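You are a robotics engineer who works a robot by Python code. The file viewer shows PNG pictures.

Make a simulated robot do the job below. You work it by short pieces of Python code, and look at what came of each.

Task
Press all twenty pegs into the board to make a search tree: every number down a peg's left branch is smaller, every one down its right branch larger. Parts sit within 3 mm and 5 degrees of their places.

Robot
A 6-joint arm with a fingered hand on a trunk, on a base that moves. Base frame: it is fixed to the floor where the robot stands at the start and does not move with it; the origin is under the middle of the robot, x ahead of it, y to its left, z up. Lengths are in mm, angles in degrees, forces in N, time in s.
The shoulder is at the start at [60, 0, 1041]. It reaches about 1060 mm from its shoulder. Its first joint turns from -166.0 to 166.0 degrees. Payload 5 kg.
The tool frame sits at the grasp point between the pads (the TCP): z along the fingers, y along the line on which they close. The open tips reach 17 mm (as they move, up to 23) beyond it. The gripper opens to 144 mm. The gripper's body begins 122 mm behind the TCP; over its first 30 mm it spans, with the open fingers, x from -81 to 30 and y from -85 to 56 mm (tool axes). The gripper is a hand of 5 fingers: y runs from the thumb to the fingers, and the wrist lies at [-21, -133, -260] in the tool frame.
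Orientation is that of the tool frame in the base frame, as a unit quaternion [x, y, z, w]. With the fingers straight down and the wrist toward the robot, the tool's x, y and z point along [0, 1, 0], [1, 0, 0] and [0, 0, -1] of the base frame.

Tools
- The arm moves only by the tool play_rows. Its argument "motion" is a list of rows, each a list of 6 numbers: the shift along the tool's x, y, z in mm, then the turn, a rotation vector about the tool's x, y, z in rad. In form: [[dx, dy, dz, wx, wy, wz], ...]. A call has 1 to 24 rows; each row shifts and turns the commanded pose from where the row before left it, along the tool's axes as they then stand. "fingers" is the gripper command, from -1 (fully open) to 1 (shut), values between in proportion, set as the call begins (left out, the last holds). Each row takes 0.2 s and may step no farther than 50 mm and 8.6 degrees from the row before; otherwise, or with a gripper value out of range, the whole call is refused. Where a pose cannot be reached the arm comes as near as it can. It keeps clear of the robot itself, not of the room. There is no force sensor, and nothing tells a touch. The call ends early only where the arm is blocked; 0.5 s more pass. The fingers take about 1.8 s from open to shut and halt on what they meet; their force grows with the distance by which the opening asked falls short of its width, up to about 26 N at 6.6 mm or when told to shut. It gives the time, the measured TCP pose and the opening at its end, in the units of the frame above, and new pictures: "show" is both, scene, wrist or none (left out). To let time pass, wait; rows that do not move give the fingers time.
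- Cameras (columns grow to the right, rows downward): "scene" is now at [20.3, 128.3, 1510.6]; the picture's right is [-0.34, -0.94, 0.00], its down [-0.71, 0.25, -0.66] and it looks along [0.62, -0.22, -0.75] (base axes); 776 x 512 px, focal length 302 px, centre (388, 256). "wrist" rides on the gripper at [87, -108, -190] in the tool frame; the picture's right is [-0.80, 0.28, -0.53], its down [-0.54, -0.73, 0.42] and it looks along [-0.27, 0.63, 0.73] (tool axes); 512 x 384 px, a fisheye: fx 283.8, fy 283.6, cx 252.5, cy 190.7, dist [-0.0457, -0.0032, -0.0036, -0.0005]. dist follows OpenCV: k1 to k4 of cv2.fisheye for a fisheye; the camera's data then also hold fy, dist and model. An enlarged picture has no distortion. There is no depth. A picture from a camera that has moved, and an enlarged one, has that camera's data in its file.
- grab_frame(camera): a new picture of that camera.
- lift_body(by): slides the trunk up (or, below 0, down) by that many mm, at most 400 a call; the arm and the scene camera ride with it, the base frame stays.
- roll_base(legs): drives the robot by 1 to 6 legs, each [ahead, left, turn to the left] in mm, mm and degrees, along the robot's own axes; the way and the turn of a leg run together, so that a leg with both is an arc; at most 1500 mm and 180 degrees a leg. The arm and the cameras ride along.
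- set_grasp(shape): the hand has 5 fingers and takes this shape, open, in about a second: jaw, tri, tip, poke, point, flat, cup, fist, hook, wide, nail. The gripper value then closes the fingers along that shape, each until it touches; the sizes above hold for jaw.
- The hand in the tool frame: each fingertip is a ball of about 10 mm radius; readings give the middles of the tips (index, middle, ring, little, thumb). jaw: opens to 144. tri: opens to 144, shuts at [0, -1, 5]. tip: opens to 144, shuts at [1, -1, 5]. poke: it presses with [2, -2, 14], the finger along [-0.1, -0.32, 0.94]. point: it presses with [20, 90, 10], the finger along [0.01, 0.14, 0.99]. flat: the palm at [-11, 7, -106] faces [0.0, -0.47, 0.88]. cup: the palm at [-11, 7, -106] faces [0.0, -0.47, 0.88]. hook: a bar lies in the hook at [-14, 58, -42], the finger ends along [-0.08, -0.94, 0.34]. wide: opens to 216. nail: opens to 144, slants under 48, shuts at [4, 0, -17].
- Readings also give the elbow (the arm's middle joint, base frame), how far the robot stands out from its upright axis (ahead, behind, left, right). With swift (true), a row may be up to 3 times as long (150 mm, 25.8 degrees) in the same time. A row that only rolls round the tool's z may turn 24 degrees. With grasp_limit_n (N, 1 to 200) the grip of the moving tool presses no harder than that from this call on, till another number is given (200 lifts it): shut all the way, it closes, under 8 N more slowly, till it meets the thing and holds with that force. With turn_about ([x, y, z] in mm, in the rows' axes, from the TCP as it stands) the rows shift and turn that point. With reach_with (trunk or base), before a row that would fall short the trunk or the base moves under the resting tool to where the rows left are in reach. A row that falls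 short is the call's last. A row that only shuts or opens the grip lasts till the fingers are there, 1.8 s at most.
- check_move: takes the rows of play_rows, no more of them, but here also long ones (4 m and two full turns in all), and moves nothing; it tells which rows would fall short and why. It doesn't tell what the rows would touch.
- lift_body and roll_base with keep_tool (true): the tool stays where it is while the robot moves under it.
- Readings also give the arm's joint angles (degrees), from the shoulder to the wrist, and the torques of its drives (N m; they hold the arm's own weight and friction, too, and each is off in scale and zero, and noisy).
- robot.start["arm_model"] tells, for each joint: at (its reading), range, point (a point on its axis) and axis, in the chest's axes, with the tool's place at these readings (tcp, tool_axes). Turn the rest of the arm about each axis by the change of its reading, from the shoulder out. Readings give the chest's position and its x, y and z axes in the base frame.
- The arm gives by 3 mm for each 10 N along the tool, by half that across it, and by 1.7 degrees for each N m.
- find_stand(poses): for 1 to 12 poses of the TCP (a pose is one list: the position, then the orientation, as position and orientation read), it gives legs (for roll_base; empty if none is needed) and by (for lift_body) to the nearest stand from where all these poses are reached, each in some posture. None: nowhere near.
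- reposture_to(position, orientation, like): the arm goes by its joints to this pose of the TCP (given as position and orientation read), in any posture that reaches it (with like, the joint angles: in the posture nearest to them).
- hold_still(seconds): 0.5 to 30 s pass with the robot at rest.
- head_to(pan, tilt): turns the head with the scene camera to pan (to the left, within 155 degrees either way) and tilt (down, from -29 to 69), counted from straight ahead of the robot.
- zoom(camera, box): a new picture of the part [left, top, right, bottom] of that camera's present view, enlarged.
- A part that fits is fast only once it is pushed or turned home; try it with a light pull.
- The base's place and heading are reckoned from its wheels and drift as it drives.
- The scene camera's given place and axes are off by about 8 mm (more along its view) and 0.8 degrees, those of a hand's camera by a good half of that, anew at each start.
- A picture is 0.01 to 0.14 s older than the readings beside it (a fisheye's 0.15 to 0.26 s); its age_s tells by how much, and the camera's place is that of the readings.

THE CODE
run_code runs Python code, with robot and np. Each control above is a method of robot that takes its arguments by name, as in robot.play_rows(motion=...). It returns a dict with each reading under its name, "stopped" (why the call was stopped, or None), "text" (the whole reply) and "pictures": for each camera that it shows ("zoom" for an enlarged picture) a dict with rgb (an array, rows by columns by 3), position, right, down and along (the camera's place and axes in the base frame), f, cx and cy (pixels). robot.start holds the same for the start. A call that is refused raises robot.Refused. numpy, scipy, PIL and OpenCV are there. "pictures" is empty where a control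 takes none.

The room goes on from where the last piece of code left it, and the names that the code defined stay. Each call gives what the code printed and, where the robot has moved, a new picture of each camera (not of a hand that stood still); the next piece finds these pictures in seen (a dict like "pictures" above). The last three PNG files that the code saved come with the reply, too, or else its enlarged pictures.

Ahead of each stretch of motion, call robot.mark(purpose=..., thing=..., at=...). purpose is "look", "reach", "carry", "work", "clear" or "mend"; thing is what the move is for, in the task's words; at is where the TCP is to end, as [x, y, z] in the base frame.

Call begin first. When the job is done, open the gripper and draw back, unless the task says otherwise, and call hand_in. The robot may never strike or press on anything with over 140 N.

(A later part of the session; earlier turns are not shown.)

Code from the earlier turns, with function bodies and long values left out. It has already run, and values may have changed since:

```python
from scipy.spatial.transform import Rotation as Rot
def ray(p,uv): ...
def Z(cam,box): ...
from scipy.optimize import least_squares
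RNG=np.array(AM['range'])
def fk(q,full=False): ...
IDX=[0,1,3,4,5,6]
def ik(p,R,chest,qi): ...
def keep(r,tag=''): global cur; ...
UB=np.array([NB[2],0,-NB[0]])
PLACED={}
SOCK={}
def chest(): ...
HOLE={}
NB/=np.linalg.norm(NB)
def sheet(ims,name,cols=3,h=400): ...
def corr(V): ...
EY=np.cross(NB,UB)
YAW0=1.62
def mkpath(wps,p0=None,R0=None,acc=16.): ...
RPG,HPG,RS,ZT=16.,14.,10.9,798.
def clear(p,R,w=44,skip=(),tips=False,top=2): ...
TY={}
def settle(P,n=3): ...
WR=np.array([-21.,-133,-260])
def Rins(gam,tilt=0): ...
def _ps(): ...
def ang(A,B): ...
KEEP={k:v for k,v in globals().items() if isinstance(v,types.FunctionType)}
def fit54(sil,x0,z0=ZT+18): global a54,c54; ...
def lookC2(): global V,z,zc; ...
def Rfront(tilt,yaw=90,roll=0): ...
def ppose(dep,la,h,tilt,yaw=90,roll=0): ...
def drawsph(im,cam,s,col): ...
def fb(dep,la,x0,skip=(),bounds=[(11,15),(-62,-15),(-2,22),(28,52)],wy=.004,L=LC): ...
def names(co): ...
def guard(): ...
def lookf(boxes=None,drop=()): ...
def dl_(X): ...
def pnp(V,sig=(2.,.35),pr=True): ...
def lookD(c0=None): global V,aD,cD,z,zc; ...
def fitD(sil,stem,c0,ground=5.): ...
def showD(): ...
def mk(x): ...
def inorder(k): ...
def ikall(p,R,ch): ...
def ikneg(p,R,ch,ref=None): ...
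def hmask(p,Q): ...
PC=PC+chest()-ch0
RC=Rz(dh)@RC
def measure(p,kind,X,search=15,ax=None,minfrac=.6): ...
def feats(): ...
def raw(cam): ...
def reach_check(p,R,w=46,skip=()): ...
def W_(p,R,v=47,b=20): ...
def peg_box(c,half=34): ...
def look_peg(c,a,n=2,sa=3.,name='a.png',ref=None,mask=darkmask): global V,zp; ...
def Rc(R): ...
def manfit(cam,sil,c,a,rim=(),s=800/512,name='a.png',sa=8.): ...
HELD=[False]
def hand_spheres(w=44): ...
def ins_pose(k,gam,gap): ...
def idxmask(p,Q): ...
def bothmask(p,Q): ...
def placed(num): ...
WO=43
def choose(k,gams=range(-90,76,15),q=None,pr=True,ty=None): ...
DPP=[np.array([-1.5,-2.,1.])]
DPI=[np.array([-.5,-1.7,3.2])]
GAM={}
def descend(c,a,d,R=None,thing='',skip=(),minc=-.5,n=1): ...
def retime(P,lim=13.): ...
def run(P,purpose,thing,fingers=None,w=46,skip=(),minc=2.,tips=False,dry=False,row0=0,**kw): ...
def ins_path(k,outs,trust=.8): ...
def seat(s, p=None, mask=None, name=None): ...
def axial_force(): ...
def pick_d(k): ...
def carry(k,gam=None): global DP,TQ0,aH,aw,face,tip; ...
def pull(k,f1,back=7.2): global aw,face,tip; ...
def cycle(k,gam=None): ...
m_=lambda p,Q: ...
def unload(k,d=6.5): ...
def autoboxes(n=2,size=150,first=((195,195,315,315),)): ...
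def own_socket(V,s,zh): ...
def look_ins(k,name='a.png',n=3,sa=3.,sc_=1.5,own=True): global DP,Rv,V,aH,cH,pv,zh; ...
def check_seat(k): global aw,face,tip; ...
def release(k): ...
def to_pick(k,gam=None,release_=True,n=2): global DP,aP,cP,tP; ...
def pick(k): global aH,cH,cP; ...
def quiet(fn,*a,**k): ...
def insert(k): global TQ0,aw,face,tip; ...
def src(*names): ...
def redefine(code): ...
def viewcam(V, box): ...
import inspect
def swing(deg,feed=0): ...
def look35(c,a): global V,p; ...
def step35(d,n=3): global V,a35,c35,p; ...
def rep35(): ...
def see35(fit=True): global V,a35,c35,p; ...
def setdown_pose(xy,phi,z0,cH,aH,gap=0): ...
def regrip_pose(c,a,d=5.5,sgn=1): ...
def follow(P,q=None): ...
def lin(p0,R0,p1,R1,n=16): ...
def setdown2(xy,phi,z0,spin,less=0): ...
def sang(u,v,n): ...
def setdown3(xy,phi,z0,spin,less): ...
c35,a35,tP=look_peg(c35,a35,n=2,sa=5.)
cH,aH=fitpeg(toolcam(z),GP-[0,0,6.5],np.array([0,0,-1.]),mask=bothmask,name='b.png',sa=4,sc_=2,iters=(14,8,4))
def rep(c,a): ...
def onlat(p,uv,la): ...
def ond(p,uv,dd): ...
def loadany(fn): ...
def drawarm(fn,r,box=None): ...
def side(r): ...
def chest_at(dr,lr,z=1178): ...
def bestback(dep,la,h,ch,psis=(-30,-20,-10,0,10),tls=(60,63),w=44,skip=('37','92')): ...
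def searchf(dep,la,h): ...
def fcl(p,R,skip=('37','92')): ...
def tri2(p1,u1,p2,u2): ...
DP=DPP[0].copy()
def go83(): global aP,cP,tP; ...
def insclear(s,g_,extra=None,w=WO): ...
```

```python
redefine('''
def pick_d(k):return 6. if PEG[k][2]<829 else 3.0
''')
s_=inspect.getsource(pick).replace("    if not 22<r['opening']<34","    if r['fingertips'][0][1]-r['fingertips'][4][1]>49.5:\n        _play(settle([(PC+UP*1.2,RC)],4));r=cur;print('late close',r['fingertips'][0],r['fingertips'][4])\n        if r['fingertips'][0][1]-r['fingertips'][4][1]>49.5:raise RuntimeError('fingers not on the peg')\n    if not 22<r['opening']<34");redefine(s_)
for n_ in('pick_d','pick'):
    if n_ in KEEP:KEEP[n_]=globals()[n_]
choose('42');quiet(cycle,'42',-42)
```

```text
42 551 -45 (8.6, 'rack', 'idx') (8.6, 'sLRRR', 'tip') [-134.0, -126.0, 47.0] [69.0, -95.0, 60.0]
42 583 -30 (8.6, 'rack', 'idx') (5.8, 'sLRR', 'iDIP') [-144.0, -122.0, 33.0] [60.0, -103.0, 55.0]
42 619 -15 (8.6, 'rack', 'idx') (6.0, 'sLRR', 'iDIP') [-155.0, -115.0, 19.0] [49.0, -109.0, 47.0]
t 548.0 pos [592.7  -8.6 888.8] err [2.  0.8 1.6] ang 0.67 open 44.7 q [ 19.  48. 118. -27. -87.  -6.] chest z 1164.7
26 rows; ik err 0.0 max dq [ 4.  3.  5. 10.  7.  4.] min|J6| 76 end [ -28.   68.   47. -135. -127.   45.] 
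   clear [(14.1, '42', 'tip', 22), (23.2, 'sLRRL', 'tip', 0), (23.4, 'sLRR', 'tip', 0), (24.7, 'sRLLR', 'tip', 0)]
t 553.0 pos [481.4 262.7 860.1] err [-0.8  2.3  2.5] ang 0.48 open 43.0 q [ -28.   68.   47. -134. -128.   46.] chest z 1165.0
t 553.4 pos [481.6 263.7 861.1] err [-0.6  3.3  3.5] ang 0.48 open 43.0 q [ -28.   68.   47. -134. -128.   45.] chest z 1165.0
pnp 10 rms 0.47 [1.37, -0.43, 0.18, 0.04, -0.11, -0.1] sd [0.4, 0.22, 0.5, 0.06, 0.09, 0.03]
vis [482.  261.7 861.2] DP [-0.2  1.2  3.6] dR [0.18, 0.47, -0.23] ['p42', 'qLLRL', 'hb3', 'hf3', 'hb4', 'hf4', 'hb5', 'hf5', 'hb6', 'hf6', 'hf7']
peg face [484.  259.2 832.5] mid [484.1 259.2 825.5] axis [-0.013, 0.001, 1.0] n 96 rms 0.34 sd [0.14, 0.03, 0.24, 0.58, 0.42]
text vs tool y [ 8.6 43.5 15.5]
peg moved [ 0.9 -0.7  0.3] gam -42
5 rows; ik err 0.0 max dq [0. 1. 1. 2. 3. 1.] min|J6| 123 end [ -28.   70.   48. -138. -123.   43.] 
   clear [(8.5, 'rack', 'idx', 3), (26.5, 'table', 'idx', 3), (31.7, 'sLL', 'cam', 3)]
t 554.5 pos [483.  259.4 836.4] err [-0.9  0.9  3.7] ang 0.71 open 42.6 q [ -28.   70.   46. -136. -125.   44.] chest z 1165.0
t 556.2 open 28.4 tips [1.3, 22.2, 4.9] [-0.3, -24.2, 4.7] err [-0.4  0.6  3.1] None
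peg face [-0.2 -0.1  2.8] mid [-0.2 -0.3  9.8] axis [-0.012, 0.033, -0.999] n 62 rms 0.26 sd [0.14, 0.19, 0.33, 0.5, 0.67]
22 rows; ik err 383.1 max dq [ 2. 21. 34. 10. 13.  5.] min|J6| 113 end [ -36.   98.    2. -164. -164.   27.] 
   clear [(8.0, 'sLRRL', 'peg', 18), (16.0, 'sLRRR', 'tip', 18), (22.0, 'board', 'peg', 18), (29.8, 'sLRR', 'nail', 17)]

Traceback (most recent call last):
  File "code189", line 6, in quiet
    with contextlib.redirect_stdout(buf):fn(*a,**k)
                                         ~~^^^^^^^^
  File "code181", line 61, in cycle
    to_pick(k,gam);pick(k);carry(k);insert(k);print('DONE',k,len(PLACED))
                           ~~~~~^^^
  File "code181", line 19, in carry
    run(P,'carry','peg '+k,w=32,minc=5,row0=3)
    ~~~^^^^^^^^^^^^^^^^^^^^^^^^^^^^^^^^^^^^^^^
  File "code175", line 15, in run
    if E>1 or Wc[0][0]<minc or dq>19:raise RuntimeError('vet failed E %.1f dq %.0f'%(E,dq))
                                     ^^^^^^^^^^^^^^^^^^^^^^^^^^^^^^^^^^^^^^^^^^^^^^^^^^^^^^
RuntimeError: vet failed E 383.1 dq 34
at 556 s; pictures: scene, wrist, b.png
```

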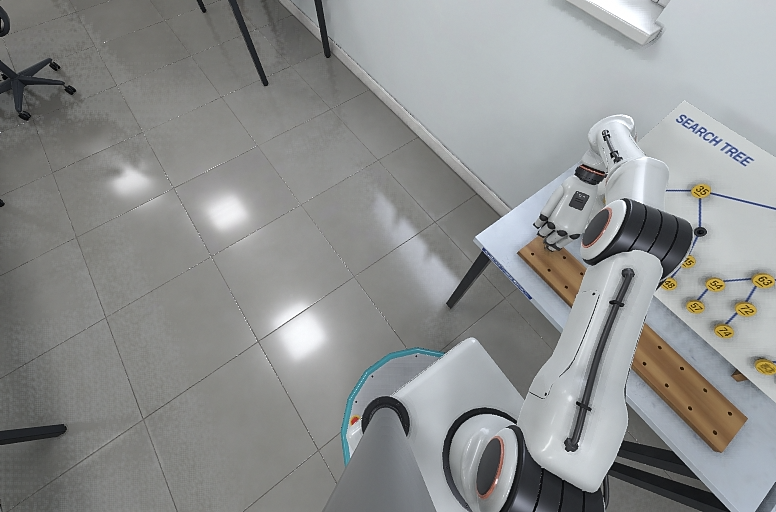

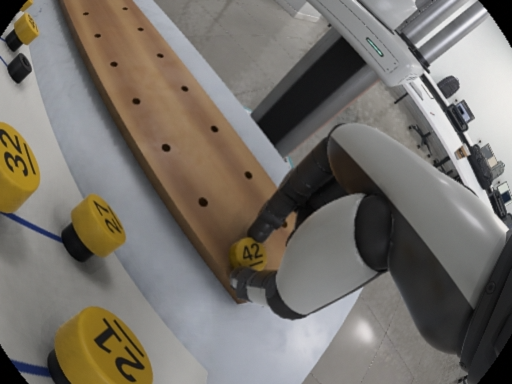

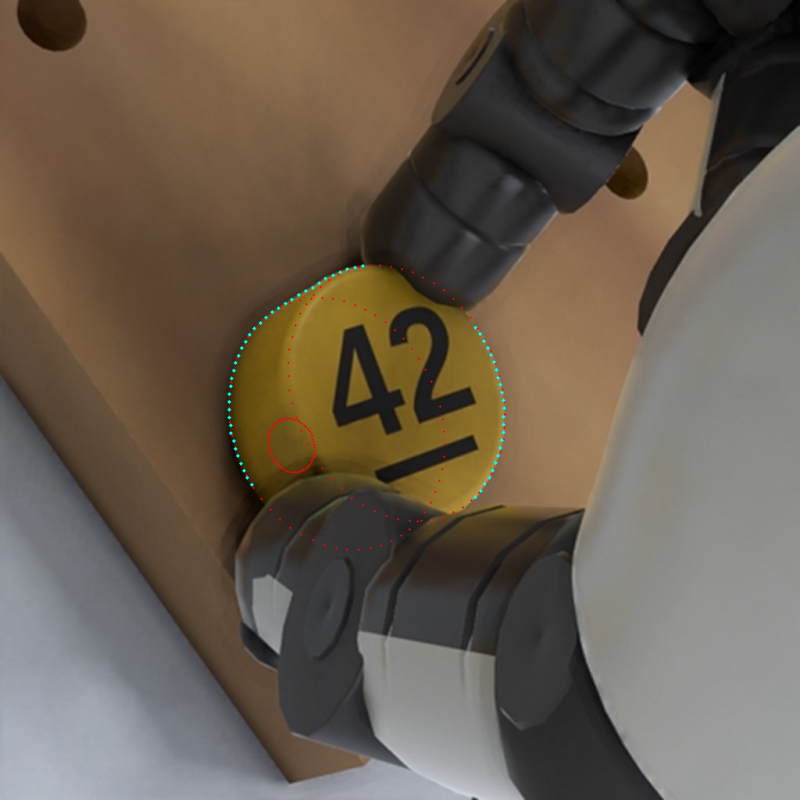

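```python
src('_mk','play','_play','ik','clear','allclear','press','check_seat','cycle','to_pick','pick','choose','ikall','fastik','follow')
print(PC,Rot.from_matrix(RC).as_euler('xyz',degrees=True),DP,DPI,DPP,cH,aH,tP,GAM['42'])
print(SOCK['LRRL'],NB,EY,UB)
```

```text
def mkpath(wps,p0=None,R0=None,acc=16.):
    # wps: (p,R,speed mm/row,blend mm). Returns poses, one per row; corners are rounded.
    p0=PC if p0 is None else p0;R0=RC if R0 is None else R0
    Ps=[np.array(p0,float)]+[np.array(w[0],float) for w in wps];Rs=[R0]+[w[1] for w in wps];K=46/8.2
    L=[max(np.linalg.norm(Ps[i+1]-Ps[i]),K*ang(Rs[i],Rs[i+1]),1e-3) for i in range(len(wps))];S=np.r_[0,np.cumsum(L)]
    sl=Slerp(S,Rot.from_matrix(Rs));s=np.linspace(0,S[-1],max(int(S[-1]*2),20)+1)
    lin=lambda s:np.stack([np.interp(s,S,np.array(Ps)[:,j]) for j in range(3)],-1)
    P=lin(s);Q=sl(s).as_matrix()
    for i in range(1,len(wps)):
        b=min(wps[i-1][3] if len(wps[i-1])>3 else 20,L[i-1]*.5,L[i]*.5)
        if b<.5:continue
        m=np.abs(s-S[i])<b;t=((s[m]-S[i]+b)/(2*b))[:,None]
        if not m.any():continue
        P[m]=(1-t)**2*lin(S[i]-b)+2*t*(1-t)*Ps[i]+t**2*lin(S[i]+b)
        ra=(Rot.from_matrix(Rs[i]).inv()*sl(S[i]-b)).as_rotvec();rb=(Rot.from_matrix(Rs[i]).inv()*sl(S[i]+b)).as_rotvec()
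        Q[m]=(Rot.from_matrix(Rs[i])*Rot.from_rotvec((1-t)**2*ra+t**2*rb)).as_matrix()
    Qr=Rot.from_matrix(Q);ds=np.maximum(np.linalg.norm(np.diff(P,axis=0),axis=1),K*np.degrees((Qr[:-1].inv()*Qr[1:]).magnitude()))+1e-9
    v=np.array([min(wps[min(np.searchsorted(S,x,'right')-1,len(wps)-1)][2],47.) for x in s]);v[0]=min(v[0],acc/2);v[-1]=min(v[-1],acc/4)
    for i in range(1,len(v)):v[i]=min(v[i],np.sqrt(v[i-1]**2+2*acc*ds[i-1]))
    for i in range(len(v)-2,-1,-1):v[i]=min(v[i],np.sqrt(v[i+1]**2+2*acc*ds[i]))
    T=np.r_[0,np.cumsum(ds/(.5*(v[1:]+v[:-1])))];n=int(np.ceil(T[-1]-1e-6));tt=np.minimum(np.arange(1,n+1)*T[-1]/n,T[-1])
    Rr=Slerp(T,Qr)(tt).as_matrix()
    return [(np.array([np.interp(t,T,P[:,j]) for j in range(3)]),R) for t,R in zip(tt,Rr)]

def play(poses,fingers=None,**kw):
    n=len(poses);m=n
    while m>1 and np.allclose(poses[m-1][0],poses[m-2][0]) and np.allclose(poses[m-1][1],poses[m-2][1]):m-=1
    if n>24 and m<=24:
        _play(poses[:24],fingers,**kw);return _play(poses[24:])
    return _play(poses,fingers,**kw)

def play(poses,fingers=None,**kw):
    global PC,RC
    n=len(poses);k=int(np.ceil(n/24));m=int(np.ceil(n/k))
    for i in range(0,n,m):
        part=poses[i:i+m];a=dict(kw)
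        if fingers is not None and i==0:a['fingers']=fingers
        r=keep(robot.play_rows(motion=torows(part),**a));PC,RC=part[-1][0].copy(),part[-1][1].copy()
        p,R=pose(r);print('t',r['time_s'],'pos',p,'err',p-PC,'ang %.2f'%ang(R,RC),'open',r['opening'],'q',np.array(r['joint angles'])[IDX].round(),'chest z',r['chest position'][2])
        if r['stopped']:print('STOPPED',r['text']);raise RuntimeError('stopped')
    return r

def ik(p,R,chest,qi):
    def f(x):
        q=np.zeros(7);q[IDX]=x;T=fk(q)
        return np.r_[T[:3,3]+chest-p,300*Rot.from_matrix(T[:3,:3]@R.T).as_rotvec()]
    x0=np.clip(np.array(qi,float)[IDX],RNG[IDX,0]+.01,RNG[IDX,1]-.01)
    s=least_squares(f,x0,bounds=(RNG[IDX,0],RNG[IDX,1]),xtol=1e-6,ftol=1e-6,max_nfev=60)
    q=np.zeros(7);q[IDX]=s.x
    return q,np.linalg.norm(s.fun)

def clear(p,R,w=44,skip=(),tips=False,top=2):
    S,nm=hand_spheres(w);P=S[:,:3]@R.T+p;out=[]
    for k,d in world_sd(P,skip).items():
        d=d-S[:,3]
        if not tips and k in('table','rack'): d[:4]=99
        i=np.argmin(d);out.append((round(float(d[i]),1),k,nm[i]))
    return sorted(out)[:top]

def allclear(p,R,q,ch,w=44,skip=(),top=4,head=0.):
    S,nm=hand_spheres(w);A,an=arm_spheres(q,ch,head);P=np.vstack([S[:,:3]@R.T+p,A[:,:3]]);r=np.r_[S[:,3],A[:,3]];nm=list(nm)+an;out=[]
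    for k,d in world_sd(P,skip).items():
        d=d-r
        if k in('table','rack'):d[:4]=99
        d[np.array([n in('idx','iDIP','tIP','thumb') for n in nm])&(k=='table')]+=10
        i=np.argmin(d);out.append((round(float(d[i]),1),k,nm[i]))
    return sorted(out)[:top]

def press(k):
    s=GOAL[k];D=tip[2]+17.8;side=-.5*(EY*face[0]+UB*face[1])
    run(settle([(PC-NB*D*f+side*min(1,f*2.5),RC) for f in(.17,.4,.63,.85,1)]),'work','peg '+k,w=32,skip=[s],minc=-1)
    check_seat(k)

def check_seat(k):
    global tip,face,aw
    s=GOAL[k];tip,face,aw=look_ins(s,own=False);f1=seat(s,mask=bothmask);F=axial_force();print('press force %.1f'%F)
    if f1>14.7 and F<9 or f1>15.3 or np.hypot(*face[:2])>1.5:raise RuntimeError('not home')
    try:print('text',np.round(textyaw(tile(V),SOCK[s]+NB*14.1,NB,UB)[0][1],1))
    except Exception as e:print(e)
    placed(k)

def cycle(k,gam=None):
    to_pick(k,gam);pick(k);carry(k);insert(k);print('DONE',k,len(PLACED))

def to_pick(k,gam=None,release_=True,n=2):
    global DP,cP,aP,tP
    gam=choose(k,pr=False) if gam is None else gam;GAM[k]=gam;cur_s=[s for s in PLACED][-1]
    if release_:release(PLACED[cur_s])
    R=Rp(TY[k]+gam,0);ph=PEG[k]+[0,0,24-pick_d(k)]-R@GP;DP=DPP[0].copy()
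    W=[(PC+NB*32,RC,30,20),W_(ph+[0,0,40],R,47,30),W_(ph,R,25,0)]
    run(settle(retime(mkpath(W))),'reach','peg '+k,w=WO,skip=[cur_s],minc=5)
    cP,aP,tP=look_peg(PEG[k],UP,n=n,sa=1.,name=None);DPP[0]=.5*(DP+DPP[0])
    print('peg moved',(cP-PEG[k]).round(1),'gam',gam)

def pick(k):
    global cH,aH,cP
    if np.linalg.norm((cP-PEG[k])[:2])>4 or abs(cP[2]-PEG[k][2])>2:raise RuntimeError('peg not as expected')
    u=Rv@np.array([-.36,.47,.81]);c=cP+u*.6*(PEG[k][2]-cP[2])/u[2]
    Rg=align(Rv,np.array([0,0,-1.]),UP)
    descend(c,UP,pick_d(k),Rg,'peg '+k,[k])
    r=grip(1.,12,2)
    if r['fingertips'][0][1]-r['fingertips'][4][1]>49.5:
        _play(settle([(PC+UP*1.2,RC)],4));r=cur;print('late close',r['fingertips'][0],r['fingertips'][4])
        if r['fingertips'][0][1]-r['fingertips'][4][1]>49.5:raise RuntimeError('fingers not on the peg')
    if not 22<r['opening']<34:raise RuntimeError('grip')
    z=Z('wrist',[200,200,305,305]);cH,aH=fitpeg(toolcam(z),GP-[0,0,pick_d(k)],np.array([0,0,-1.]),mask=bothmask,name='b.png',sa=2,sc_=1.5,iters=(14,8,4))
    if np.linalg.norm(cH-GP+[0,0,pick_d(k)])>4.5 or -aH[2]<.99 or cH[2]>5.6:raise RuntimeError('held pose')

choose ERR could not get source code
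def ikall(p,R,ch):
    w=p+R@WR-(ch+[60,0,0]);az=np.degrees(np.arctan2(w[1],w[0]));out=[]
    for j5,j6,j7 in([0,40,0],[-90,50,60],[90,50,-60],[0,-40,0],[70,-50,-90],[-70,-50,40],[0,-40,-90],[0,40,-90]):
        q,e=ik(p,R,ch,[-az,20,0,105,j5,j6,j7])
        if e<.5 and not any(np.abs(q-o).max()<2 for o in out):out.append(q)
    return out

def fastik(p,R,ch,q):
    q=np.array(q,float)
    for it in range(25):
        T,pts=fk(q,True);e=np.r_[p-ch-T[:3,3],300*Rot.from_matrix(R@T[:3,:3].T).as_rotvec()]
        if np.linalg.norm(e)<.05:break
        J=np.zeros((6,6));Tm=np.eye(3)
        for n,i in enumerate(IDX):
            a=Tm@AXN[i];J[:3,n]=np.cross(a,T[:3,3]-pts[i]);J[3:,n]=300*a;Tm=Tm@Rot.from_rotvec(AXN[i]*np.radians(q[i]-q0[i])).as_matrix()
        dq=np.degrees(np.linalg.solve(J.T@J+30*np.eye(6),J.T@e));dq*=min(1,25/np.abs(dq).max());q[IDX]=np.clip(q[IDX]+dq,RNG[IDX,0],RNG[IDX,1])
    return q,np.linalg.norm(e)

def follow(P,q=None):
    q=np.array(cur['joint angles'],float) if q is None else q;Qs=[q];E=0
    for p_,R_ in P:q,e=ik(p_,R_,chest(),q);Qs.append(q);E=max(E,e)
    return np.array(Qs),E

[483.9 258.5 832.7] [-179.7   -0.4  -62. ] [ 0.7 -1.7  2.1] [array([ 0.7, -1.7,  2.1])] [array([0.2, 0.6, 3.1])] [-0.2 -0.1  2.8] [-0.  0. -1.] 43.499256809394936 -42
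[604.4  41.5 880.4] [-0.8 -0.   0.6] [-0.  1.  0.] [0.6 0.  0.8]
at 556 s; pictures: none, as the robot has not moved
```

```python
print(RNG[IDX].tolist())
s='LRRL'
for gam in (-43.5,-30,-20,0):
    R=Rins(gam);pI=SOCK[s]+NB*34-R@cH
    print(gam,[q[IDX].round().tolist() for q in ikall(pI+DP,R,chest())],ang(R,RC))
print(np.degrees(Rot.from_matrix(Rins(-43.5)@RC.T).as_rotvec()))
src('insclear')
```

```text
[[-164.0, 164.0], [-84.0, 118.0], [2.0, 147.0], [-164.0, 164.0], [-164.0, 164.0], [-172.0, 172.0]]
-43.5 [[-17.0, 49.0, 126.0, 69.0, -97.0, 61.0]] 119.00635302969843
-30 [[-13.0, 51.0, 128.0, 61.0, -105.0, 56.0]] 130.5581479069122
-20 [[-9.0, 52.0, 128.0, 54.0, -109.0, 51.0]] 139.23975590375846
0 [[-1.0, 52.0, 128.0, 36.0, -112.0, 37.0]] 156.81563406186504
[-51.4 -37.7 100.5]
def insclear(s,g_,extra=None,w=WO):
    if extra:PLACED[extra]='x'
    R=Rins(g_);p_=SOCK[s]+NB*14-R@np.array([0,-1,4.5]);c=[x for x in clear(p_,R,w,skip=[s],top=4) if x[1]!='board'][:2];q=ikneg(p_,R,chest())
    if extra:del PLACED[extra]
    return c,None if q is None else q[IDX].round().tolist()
at 556 s; pictures: none, as the robot has not moved
```

```python
gam=-tP;R=Rins(gam);pI=SOCK[s]+NB*34-R@cH
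qa,e=ik(PC+[0,0,60]+DP,RC,chest(),cur['joint angles']);qb=ikall(pI+NB*45+DP,R,chest())[0]
print(qa[IDX].round(),qb[IDX].round(),pI)
pa=PC+[0,0,60]+DP;pb=pI+NB*45+DP
for t in np.linspace(0,1,11):
    q=qa+(qb-qa)*t;T=fk(q);p=T[:3,3]+chest();Rr=T[:3,:3]
    pl=pa+(pb-pa)*t
    q2,e=ik(pl,Rr,chest(),q)
    print(round(t,1),p.round(),dlh(p).round(),'z',Rr[:,2].round(2),allclear(p,Rr,q,chest(),32,top=2),'| lin',pl.round(),q2[IDX].round(),round(e,1),allclear(pl,Rr,q2,chest(),32,top=2))
```

```text
[ -28.   64.   49. -134. -129.   47.] [-18.  43. 134.  71. -99.  63.] [574.4  40.6 901.7]
Traceback (most recent call last):
  File "code285", line 9, in <module>
    print(round(t,1),p.round(),dlh(p).round(),'z',Rr[:,2].round(2),allclear(p,Rr,q,chest(),32,top=2),'| lin',pl.round(),q2[IDX].round(),round(e,1),allclear(pl,Rr,q2,chest(),32,top=2))
                               ^^^^^^^^^^^^
AttributeError: 'list' object has no attribute 'round'. Did you mean: 'count'?
at 556 s; pictures: none, as the robot has not moved
```

```python
for t in np.linspace(0,1,11):
    q=qa+(qb-qa)*t;T=fk(q);p=T[:3,3]+chest();Rr=T[:3,:3]
    pl=pa+(pb-pa)*t
    q2,e=ik(pl,Rr,chest(),q)
    print(round(t,1),p.round(),dlh(p),'z',Rr[:,2].round(2),allclear(p,Rr,q,chest(),32,top=2),'\n    | lin',pl.round(),q2[IDX].round(),round(e,1),allclear(pl,Rr,q2,chest(),32,top=2))
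```

```text
0.0 [485. 257. 895.] [-105.8, -49.0, 94.7] z [ 0. -0. -1.] [(47.9, 'rack', 'peg'), (65.9, 'table', 'peg')] 
    | lin [485. 257. 895.] [ -28.   64.   49. -134. -129.   47.] 0.0 [(47.9, 'rack', 'peg'), (65.9, 'table', 'peg')]
0.1 [406. 330. 887.] [-181.4, 27.0, 86.6] z [-0.2  0.2 -0.9] [(58.9, 'table', 'peg'), (59.0, 'rack', 'peg')] 
    | lin [490. 235. 898.] [ -17.   72.   38. -101. -151.   61.] 0.0 [(16.4, 'sL', 'cam'), (43.4, 'board', 'cam')]
0.2 [356. 404. 913.] [-229.1, 102.9, 113.0] z [-0.3  0.5 -0.8] [(89.9, 'table', 'peg'), (99.0, 'rack', 'tip')] 
    | lin [495. 213. 902.] [  -8.   76.   37.  -72. -164.   77.] 10.2 [(-26.4, 'sL', 'wrist'), (-8.3, 'board', 'wrist')]
0.3 [345. 468. 960.] [-238.5, 166.6, 159.6] z [-0.3  0.7 -0.7] [(91.6, 'sLLL', 'wrist'), (93.8, 'sLL', 'wrist')] 
    | lin [501. 191. 905.] [   0.   78.   43.  -54. -164.   84.] 16.5 [(-39.7, 'board', 'wrist'), (-16.3, 'sLR', 'wrist')]
0.4 [ 372.  508. 1010.] [-209.2, 205.6, 209.4] z [-0.1  0.9 -0.5] [(94.2, 'sLLL', 'wrist'), (99.0, 'rack', 'tip')] 
    | lin [506. 169. 909.] [   7.   81.   49.  -38. -164.   92.] 4.9 [(-45.9, 'sRLL', 'wrist'), (-35.6, 'board', 'wrist')]
0.5 [ 431.  514. 1047.] [-150.6, 210.2, 246.8] z [ 0.1  0.9 -0.4] [(99.0, 'rack', 'tip'), (99.0, 'table', 'tip')] 
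    | lin [511. 147. 912.] [  13.   78.   67.  -36. -150.   83.] 0.0 [(-21.2, 'sRLRR', 'wrist'), (-5.8, 'sRLLR', 'wrist')]
0.6 [ 503.  481. 1061.] [-79.7, 174.7, 261.2] z [ 0.3  0.9 -0.3] [(99.0, 'rack', 'tip'), (99.0, 'table', 'tip')] 
    | lin [517. 125. 916.] [  17.   72.   87.  -29. -139.   74.] 0.0 [(-15.0, 'rack', 'wrist'), (3.0, 'table', 'wrist')]
0.7 [ 567.  408. 1049.] [-17.8, 99.4, 249.4] z [ 0.5  0.8 -0.3] [(99.0, 'rack', 'tip'), (99.0, 'table', 'tip')] 
    | lin [522. 103. 919.] [  18.   66.  107.  -14. -134.   70.] 0.0 [(6.1, 'table', 'wrist'), (11.3, 'rack', 'wrist')]
0.8 [ 604.  301. 1016.] [14.9, -8.7, 215.8] z [ 0.7  0.6 -0.4] [(58.5, 'sLL', 'little'), (60.9, 'board', 'peg')] 
    | lin [528.  81. 923.] [  12.   60.  124.   14. -133.   73.] 0.0 [(47.3, 'rack', 'heel'), (56.4, 'table', 'wrist')]
0.9 [597. 172. 971.] [3.2, -137.3, 171.1] z [ 0.8  0.3 -0.5] [(13.4, 'sLLR', 'peg'), (37.1, 'sLLRL', 'tip')] 
    | lin [533.  60. 926.] [  -3.   52.  134.   45. -123.   76.] 0.0 [(59.1, 'sLRRL', 'peg'), (63.9, 'sLRR', 'nail')]
1.0 [538.  38. 930.] [-59.7, -269.9, 129.5] z [ 0.8  0.  -0.6] [(49.6, 'sLRRR', 'peg'), (53.7, 'sLRRL', 'peg')] 
    | lin [538.  38. 930.] [-18.  43. 134.  71. -99.  63.] 0.0 [(49.6, 'sLRRR', 'peg'), (53.7, 'sLRRL', 'peg')]
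at 556 s; pictures: none, as the robot has not moved
```

```python
from scipy.optimize import minimize
import time
def jpath(qa,qb,w=32,cmin=35,N=16,K=2,ch=None,wrot=2.0,skip=(),it=40,x0=None):
    ch=chest() if ch is None else ch
    ts=np.linspace(0,1,N+1)
    def Qof(x,ts=ts):
        Q=qa[None]+(qb-qa)[None]*ts[:,None];c=x.reshape(K,6)
        for k in range(K):Q[:,IDX]+=np.sin((k+1)*np.pi*ts)[:,None]*c[k]
        return Q
    def f(x):
        Q=Qof(x);T=[fk(q) for q in Q];P=np.array([t[:3,3]+ch for t in T]);r=[]
        r+=list(np.diff(P,axis=0).ravel()*.5);r+=list(np.diff(Q[:,IDX],axis=0).ravel()*wrot)
        for q,t,p in list(zip(Q,T,P))[1:-1]:
            c=allclear(p,t[:3,:3],q,ch,w,skip,top=1)[0][0];r.append(3*max(0,cmin-c))
        r+=list(3*np.maximum(0,Q[:,IDX]-RNG[IDX,1]+4).ravel())+list(3*np.maximum(0,RNG[IDX,0]+4-Q[:,IDX]).ravel())
        return np.array(r)
    s_=least_squares(f,np.zeros(K*6) if x0 is None else x0,diff_step=None,x_scale=10,max_nfev=it,jac=lambda x:np.array([(f(x+d)-f(x-d))/1.0 for d in np.eye(len(x))*.5]).T)
    return lambda ts:Qof(s_.x,np.array(ts))
t0=time.time();JP=jpath(qa,qb,it=8);print(time.time()-t0)
for t,q in zip(np.linspace(0,1,13),JP(np.linspace(0,1,13))):
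    T=fk(q);p=T[:3,3]+chest();print(round(t,2),p.round(),dlh(p),T[:3,2].round(2),q[IDX].round(),allclear(p,T[:3,:3],q,chest(),32,top=2))
```

```text
20.064689874649048
0.0 [485. 257. 895.] [-105.8, -49.0, 94.7] [ 0. -0. -1.] [ -28.   64.   49. -134. -129.   47.] [(47.9, 'rack', 'peg'), (65.9, 'table', 'peg')]
0.08 [474. 244. 885.] [-116.3, -61.1, 85.2] [-0.1  0.2 -1. ] [ -18.   63.   55. -119. -124.   48.] [(39.0, 'rack', 'peg'), (57.0, 'table', 'peg')]
0.17 [478. 239. 894.] [-112.5, -66.6, 93.5] [-0.1  0.4 -0.9] [ -10.   61.   62. -104. -120.   49.] [(34.1, 'sL', 'wrist'), (48.9, 'rack', 'peg')]
0.25 [490. 233. 911.] [-100.9, -72.7, 110.6] [-0.   0.6 -0.8] [  -2.   60.   70.  -89. -117.   50.] [(52.8, 'sLR', 'wrist'), (55.4, 'sLLRL', 'tIP')]
0.33 [504. 225. 929.] [-87.8, -81.2, 128.9] [ 0.1  0.7 -0.7] [   4.   58.   80.  -73. -114.   52.] [(50.2, 'sRLL', 'wrist'), (54.5, 'sRL', 'wrist')]
0.42 [516. 215. 943.] [-76.0, -91.5, 142.6] [ 0.2  0.8 -0.6] [   7.   57.   90.  -57. -113.   54.] [(58.6, 'sLLRL', 'tip'), (66.2, 'sLRR', 'heel')]
0.5 [526. 203. 948.] [-65.9, -104.3, 147.4] [ 0.3  0.8 -0.5] [   9.   56.  102.  -41. -113.   56.] [(57.9, 'sLLRL', 'tip'), (68.5, 'sLLR', 'little')]
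0.58 [535. 186. 942.] [-57.6, -121.1, 142.0] [ 0.5  0.8 -0.5] [   9.   55.  112.  -24. -112.   58.] [(52.6, 'sLLRL', 'peg'), (63.6, 'sLLR', 'peg')]
0.67 [543. 164. 929.] [-51.0, -144.0, 129.0] [ 0.6  0.7 -0.5] [   6.   53.  121.   -6. -111.   60.] [(38.3, 'sLLRL', 'peg'), (48.4, 'sLLR', 'tip')]
0.75 [549. 134. 916.] [-45.6, -174.0, 116.1] [ 0.7  0.5 -0.5] [   2.   51.  127.   13. -110.   61.] [(35.2, 'sLLRL', 'peg'), (42.3, 'sLLR', 'nail')]
0.83 [554.  99. 912.] [-41.8, -208.7, 111.6] [ 0.7  0.4 -0.6] [  -4.   49.  131.   32. -107.   62.] [(44.4, 'board', 'peg'), (55.3, 'sLRRL', 'peg')]
0.92 [553.  66. 918.] [-43.7, -242.5, 118.2] [ 0.8  0.2 -0.6] [ -11.   46.  133.   52. -103.   63.] [(39.2, 'sLRRL', 'peg'), (45.0, 'sLRR', 'nail')]
1.0 [538.  38. 930.] [-59.7, -269.9, 129.5] [ 0.8  0.  -0.6] [-18.  43. 134.  71. -99.  63.] [(49.6, 'sLRRR', 'peg'), (53.7, 'sLRRL', 'peg')]
at 556 s; pictures: none, as the robot has not moved
```

```python
def jposes(JP,ts,ch=None):
    ch=chest() if ch is None else ch
    return [(fk(q)[:3,3]+ch,fk(q)[:3,:3]) for q in JP(ts)]
vias=jposes(JP,np.linspace(0,1,9)[1:-1])
W=[(PC+[0,0,15],RC,9,2),(PC+[0,0,48],RC,30,12)]+[W_(p,R_,47,20) for p,R_ in vias]+[W_(pI+NB*32,R,40,22),W_(pI,R,22,0)]
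P=settle(retime(mkpath(W)))
run(P,'carry','peg 42',w=32,minc=5,row0=3)
tip,face,aw=look_ins(s);DPI[0]=.5*(DP+DPI[0]);TQ0=np.array(cur['joint torques'])
```

```text
35 rows; ik err 0.0 max dq [ 4.  2.  4. 11.  3.  2.] min|J6| 97 end [-17.  49. 126.  69. -97.  61.] 
   clear [(8.0, 'sLRRL', 'peg', 31), (16.0, 'sLRRR', 'tip', 31), (22.0, 'board', 'peg', 31), (30.0, 'sLRR', 'nail', 30)]
t 560.5 pos [519.6 212.4 945. ] err [-0.   1.3  3.5] ang 0.54 open 28.3 q [   8.   57.   95.  -50. -113.   56.] chest z 1163.8
t 564.4 pos [574.3  42.6 899.9] err [0.6 0.3 0.3] ang 0.44 open 29.1 q [-17.  49. 126.  69. -96.  61.] chest z 1163.8
peg face [0.6 0.4 3.2] mid [ 0.6  0.2 10.2] axis [-0.008, 0.028, -1.0] n 48 rms 0.17 sd [0.14, 0.2, 0.35, 0.86, 1.5]
own socket n 45 shift mm [ 0.1 -0. ] eig [14.5 30.5]
8 marks; stem tip (left,up,out) [2.11, -0.76, 7.32] face [1.32, -0.21, 33.36] lean [-1.7, 1.2] DP [ 0.3 -0.7  1. ] torq [ -0.3 -27.   -5.4  -0.2  -2.7  -0.2]
at 564 s; pictures: scene, wrist, a.png
```

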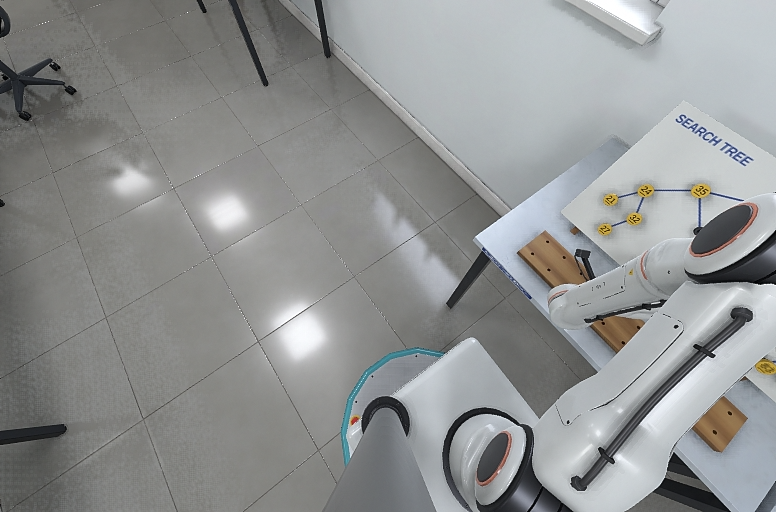

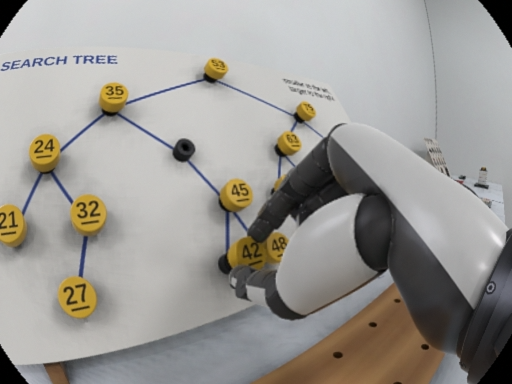

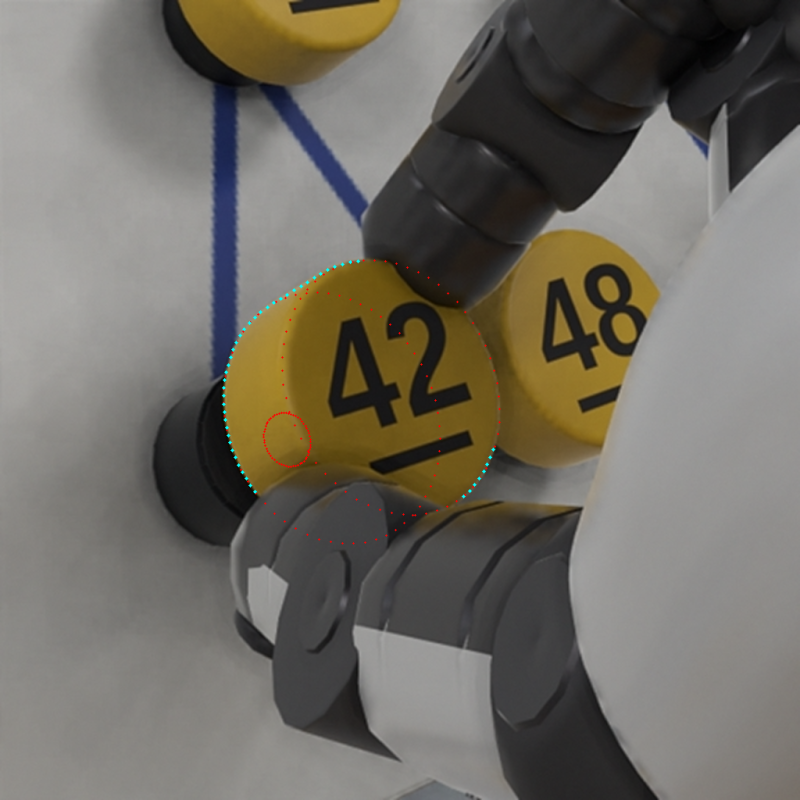

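```python
insert('42')
```

```text
6 rows; ik err 0.0 max dq [0. 1. 1. 3. 2. 0.] min|J6| 96 end [-17.  52. 123.  71. -97.  60.] 
   clear [(10.7, 'sLRRR', 'tip', 4), (16.8, 'sLRR', 'iDIP', 4), (19.0, 'board', 'tip', 4)]
t 565.8 pos [582.4  41.6 895.1] err [-1.1  0.   2.1] ang 0.42 open 29.5 q [-17.  51. 124.  70. -97.  60.] chest z 1164.6
peg face [0.4 0.3 3.1] mid [ 0.4  0.1 10. ] axis [0.007, 0.033, -0.999] n 54 rms 0.26 sd [0.13, 0.19, 0.33, 0.58, 0.96]
7 marks; stem tip (left,up,out) [0.57, -0.23, -2.42] face [0.51, 0.41, 23.62] lean [-0.1, 1.4] DP [-1.  -0.3  2.6] torq [  0.2 -27.2  -6.2  -0.4  -2.7  -0.2]
entry force 1.9
8 rows; ik err 0.0 max dq [0. 1. 1. 0. 0. 0.] min|J6| 96 end [-17.  53. 121.  70. -96.  59.] 
   clear [(5.6, 'board', 'tip', 4), (7.7, 'sLRR', 'iDIP', 4), (10.4, 'sLRRR', 'iDIP', 4)]
t 567.4 pos [591.2  41.9 888.5] err [-4.7  0.2  4.5] ang 0.42 open 30.6 q [-17.  52. 122.  70. -96.  59.] chest z 1162.5
peg face [ 0.3 -0.1  1.6] mid [ 0.4 -0.2  8.6] axis [-0.007, 0.008, -1.0] n 62 rms 0.21 sd [0.13, 0.19, 0.33, 0.52, 0.73]
7 marks; stem tip (left,up,out) [0.1, -0.01, -11.65] face [0.22, -0.1, 14.4] lean [0.3, -0.2] DP [-4.8 -0.7  5.4] torq [  0.6 -26.6  -8.5  -1.1  -2.   -0.3]
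seat LRRL face out 14.33 [0.13, -0.06] n 63 rms 0.31
press force 13.2
text 0.0
at 567 s; pictures: scene, wrist, a.png
```

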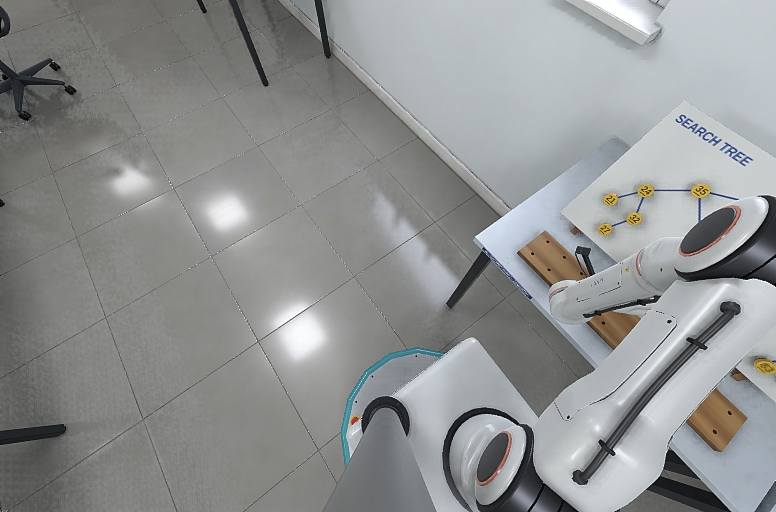

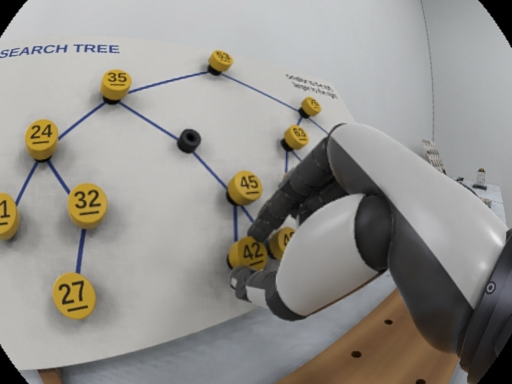

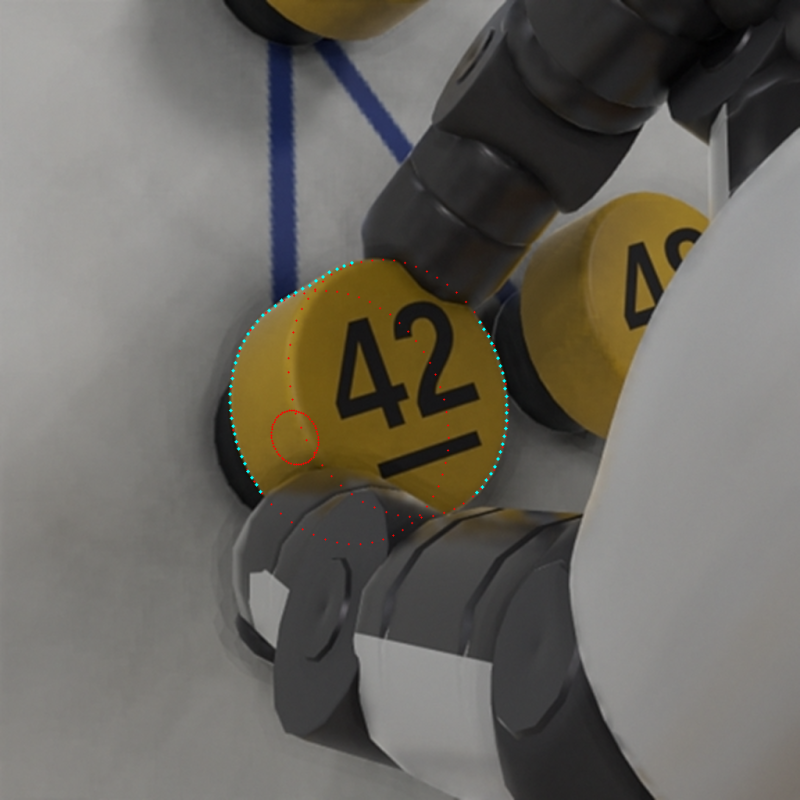

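```python
def scam(p):
    Vv=dict(cam='scene',epoch=1,pos=p['position'],R=np.array([p['right'],p['down'],p['along']]).T);q=dict(p);q.update(corr(Vv));return q
zs=[scam(Z('scene',b)) for b in([400,120,530,250],[300,20,430,150],[420,210,550,340])]
sheet([z['rgb'] for z in zs],'a.png',3,600)
print([z['rgb'].shape for z in zs])
HELD[0]=False
for dr in(85,95,105):
    for lr in(275,290):
        ch=chest_at(dr,lr);print(dr,lr,'37',bestback(69,-319,12,ch,psis=(-20,-10,0)),'\n       92',bestback(61,-478.7,15,ch,psis=(-15,-7,0)))
```

```text
[(512, 776, 3), (512, 776, 3), (512, 776, 3)]
85 275 37 ([(25.4, 'board', 'fore'), (38.7, 'gusL', 'fore')], 63, 0, [70.0, 58.0, 104.0, 96.0, -74.0, -70.0]) 
       92 ([(10.0, 'board', 'fore'), (25.7, 'gusR', 'idx')], 63, -7, [74.0, 76.0, 60.0, 112.0, -72.0, -101.0])
85 290 37 ([(24.3, 'board', 'fore'), (33.7, 'gusL', 'fore')], 63, 0, [70.0, 59.0, 101.0, 96.0, -74.0, -73.0]) 
       92 ([(6.7, 'board', 'fore'), (25.7, 'gusR', 'idx')], 63, -7, [75.0, 79.0, 54.0, 113.0, -72.0, -104.0])
95 275 37 ([(26.4, 'board', 'little'), (40.5, 'gusL', 'fore')], 63, 0, [71.0, 58.0, 105.0, 95.0, -74.0, -70.0]) 
       92 ([(12.7, 'board', 'fore'), (25.7, 'gusR', 'idx')], 63, -7, [75.0, 76.0, 60.0, 111.0, -72.0, -101.0])
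95 290 37 ([(25.7, 'board', 'fore'), (35.6, 'gusL', 'fore')], 63, 0, [72.0, 59.0, 102.0, 95.0, -73.0, -72.0]) 
       92 ([(10.0, 'board', 'fore'), (25.7, 'gusR', 'idx')], 63, -7, [76.0, 79.0, 55.0, 112.0, -71.0, -104.0])
105 275 37 ([(26.4, 'board', 'little'), (42.2, 'gusL', 'fore')], 63, 0, [72.0, 58.0, 105.0, 93.0, -74.0, -70.0]) 
       92 ([(15.4, 'board', 'fore'), (25.7, 'gusR', 'idx')], 63, -7, [76.0, 76.0, 61.0, 110.0, -71.0, -100.0])
105 290 37 ([(26.4, 'board', 'little'), (37.3, 'gusL', 'fore')], 63, 0, [73.0, 59.0, 103.0, 94.0, -73.0, -72.0]) 
       92 ([(13.3, 'board', 'fore'), (25.7, 'gusR', 'idx')], 63, -7, [76.0, 78.0, 56.0, 111.0, -71.0, -104.0])
at 567 s; pictures: none, as the robot has not moved
```

View /workdir/runs/start0/a.png

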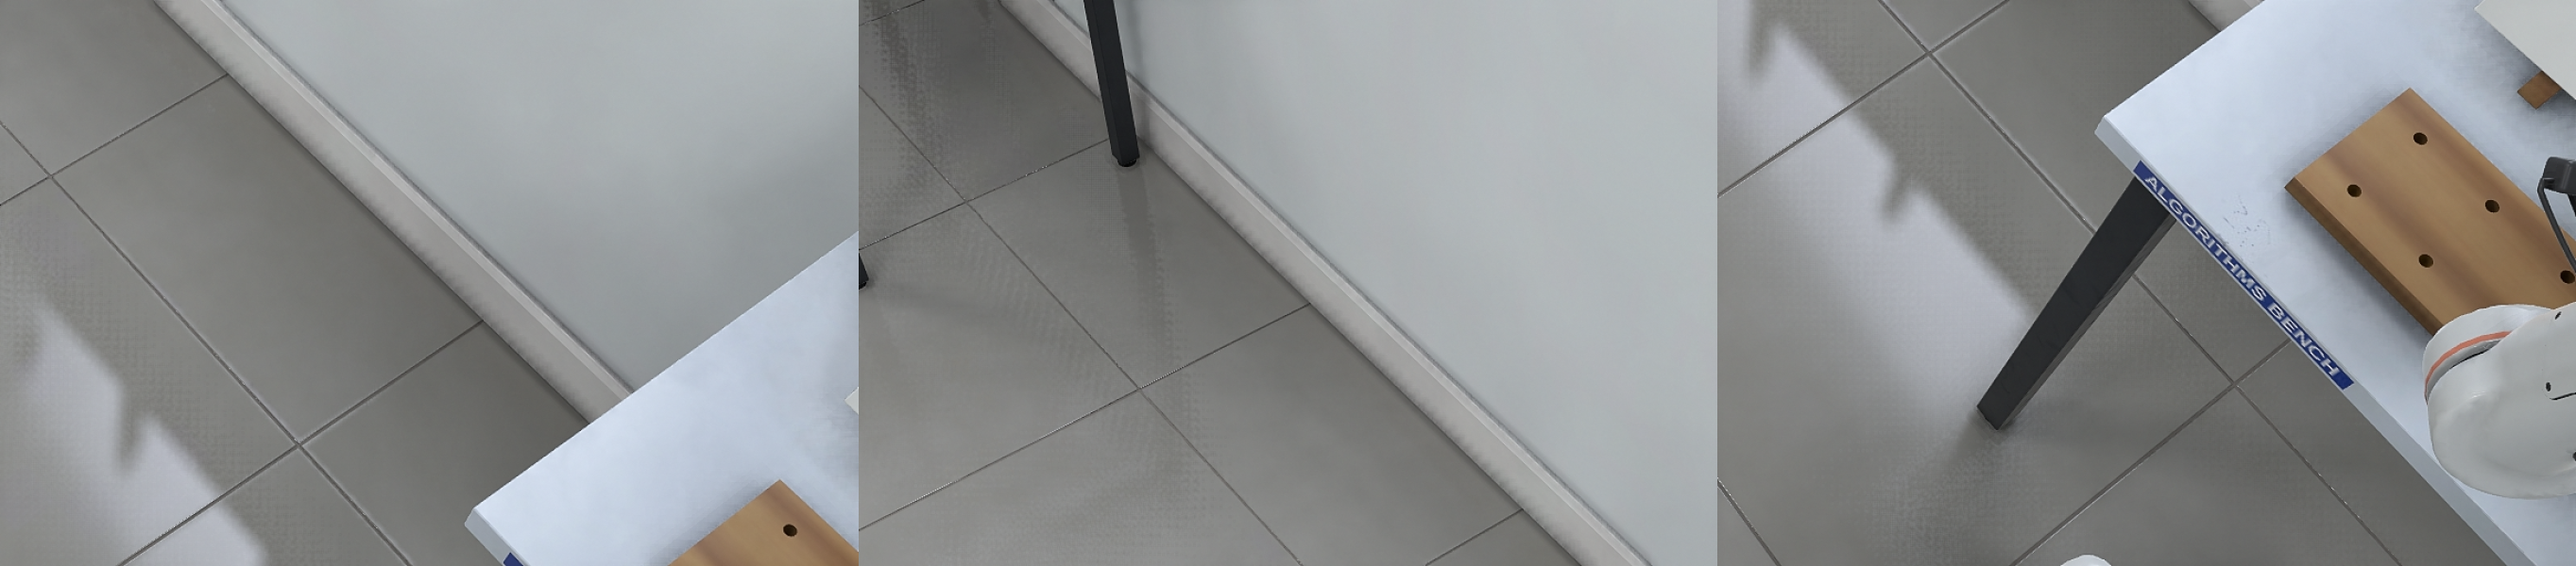

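```python
def onz_(p,uv,z):
    o,d=ray(p,np.array(uv,float));return o+d*(z-o[2])/d[2]
k_=567/512
for uv in[(228,74),(484,322),(590,421)]:print('skirt',dlh(onz_(zs[0],np.array(uv)/k_,0)))
for uv in[(1310-859,304),(1522-859,510),(1126-859,168)]:print('skirt/other leg',dlh(onz_(zs[1],np.array(uv)/k_,0)))
for uv in[(1977-1718,410),(1998-1718,430),(2015-1718,416)]:print('leg',dlh(onz_(zs[2],np.array(uv)/k_,0)))
for uv in[(2107-1718,115)]:print('table corner',dlh(onz_(zs[2],np.array(uv)/k_,ZT)))
for uv in[(2410-1718,88),(2291-1718,179)]:print('rack corner',dlh(onz_(zs[2],np.array(uv)/k_,ZT+18)))
for uv in[(2420-1718,139),(2354-1718,190),(2492-1718,206),(2425-1718,261)]:
    X=onz_(zs[2],np.array(uv)/k_,ZT+18);h=min(HOLE,key=lambda h:np.linalg.norm(HOLE[h]-X));print('hole',h,dlh(X),dlh(HOLE[h]))
print(dlh(np.array([*cur['robot x, y, heading'][:2],0.])),dlh(chest()),YAW0)
```

```text
skirt [424.7, 1105.8, -800.1]
skirt [425.0, 500.4, -800.1]
skirt [429.6, 285.1, -800.1]
skirt/other leg [423.8, 1710.1, -800.1]
skirt/other leg [423.3, 1107.4, -800.1]
skirt/other leg [356.9, 2221.0, -800.1]
leg [-218.6, 69.6, -800.1]
leg [-214.2, 34.6, -800.1]
leg [-185.1, 35.3, -800.1]
table corner [-257.1, 101.2, 0.0]
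rack corner [-82.4, -13.1, 18.0]
rack corner [-200.7, -12.7, 18.0]
hole b1 [-107.2, -44.2, 18.0] [-107.2, -45.9, 18.0]
hole f1 [-172.5, -43.7, 18.0] [-173.2, -45.8, 18.0]
hole b2 [-106.7, -106.9, 18.0] [-107.1, -108.9, 18.0]
hole f2 [-173.3, -106.9, 18.0] [-173.3, -108.9, 18.0]
[-711.3, -287.1, -800.1] [-714.7, -285.1, 362.4] 1.9714429303789347
at 567 s; pictures: none, as the robot has not moved
```

```python
CHL=chest_at(92,270)
def iksall(p,R,ch):
    w=p+R@WR-(ch+[60,0,0]);az=np.degrees(np.arctan2(w[1],w[0]));out=[]
    for j5 in(-130,-45,45,130):
        for j6 in(-110,-50,50):
            for j7 in(-100,0,100):
                q,e=fastik(p,R,ch,[-az,40,0,100,j5,j6,j7])
                if e<.5 and not any(np.abs(q-o).max()<2 for o in out):out.append(q)
    return out
for s_ in('LR','RRRR'):
    print(s_,dlh(SOCK[s_]))
    for g_ in range(-180,180,30):
        R_=Rins(g_);p_=SOCK[s_]+NB*14-R_@np.array([0,-1,4.5])
        print('  ',g_,[(q[IDX].round().tolist(),[x for x in allclear(p_,R_,q,CHL,WO,skip=[s_],top=4) if not(x[1]=='board' and x[2] in('tip','nail','idx','thumb'))][:1]) for q in iksall(p_,R_,CHL)])
```

```text
LR [80.0, -254.8, 185.3]
   -180 [([112.0, 28.0, 100.0, -141.0, -72.0, -104.0], [(16.7, 'sLRR', 'iDIP')]), ([112.0, 28.0, 100.0, -1.0, 72.0, 36.0], [(16.7, 'sLRR', 'iDIP')])]
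   -150 [([117.0, 23.0, 111.0, -127.0, -55.0, -153.0], [(11.3, 'sLRR', 'idx')]), ([117.0, 23.0, 111.0, 24.0, 55.0, -2.0], [(11.3, 'sLRR', 'idx')])]
   -120 [([123.0, 26.0, 115.0, -99.0, -58.0, 158.0], [(18.6, 'sLRR', 'iDIP')]), ([123.0, 26.0, 115.0, 49.0, 58.0, -53.0], [(18.6, 'sLRR', 'iDIP')])]
   -90 [([127.0, 35.0, 111.0, -81.0, -77.0, 127.0], [(39.5, 'sLRR', 'tip')]), ([127.0, 35.0, 111.0, 55.0, 77.0, -97.0], [(39.5, 'sLRR', 'tip')])]
   -60 [([128.0, 46.0, 100.0, -72.0, -101.0, 112.0], [(49.3, 'sLRR', 'ring')]), ([128.0, 46.0, 100.0, 46.0, 101.0, -131.0], [(49.3, 'sLRR', 'ring')])]
   -30 [([126.0, 57.0, 85.0, -63.0, -126.0, 105.0], [(36.7, 'sLRR', 'tip')]), ([126.0, 57.0, 85.0, 28.0, 126.0, -164.0], [(36.7, 'sLRR', 'tip')])]
   0 [([123.0, 65.0, 69.0, -47.0, -156.0, 108.0], [(22.1, 'sLRR', 'tip')]), ([123.0, 65.0, 69.0, -1.0, 156.0, 154.0], [(22.1, 'sLRR', 'tip')])]
   30 []
   60 []
   90 []
   120 [([110.0, 50.0, 69.0, -117.0, -131.0, -22.0], [(52.0, 'sLRR', 'tip')]), ([110.0, 50.0, 69.0, -33.0, 131.0, 62.0], [(52.0, 'sLRR', 'tip')])]
   150 [([110.0, 37.0, 85.0, -137.0, -99.0, -64.0], [(38.1, 'sLRR', 'iDIP')]), ([110.0, 37.0, 85.0, -18.0, 99.0, 55.0], [(38.1, 'sLRR', 'iDIP')])]
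RRRR [6.6, -616.7, 80.3]
   -180 []
   -150 []
   -120 []
   -90 []
   -60 []
   -30 []
   0 []
   30 []
   60 []
   90 []
   120 []
   150 []
at 567 s; pictures: none, as the robot has not moved
```

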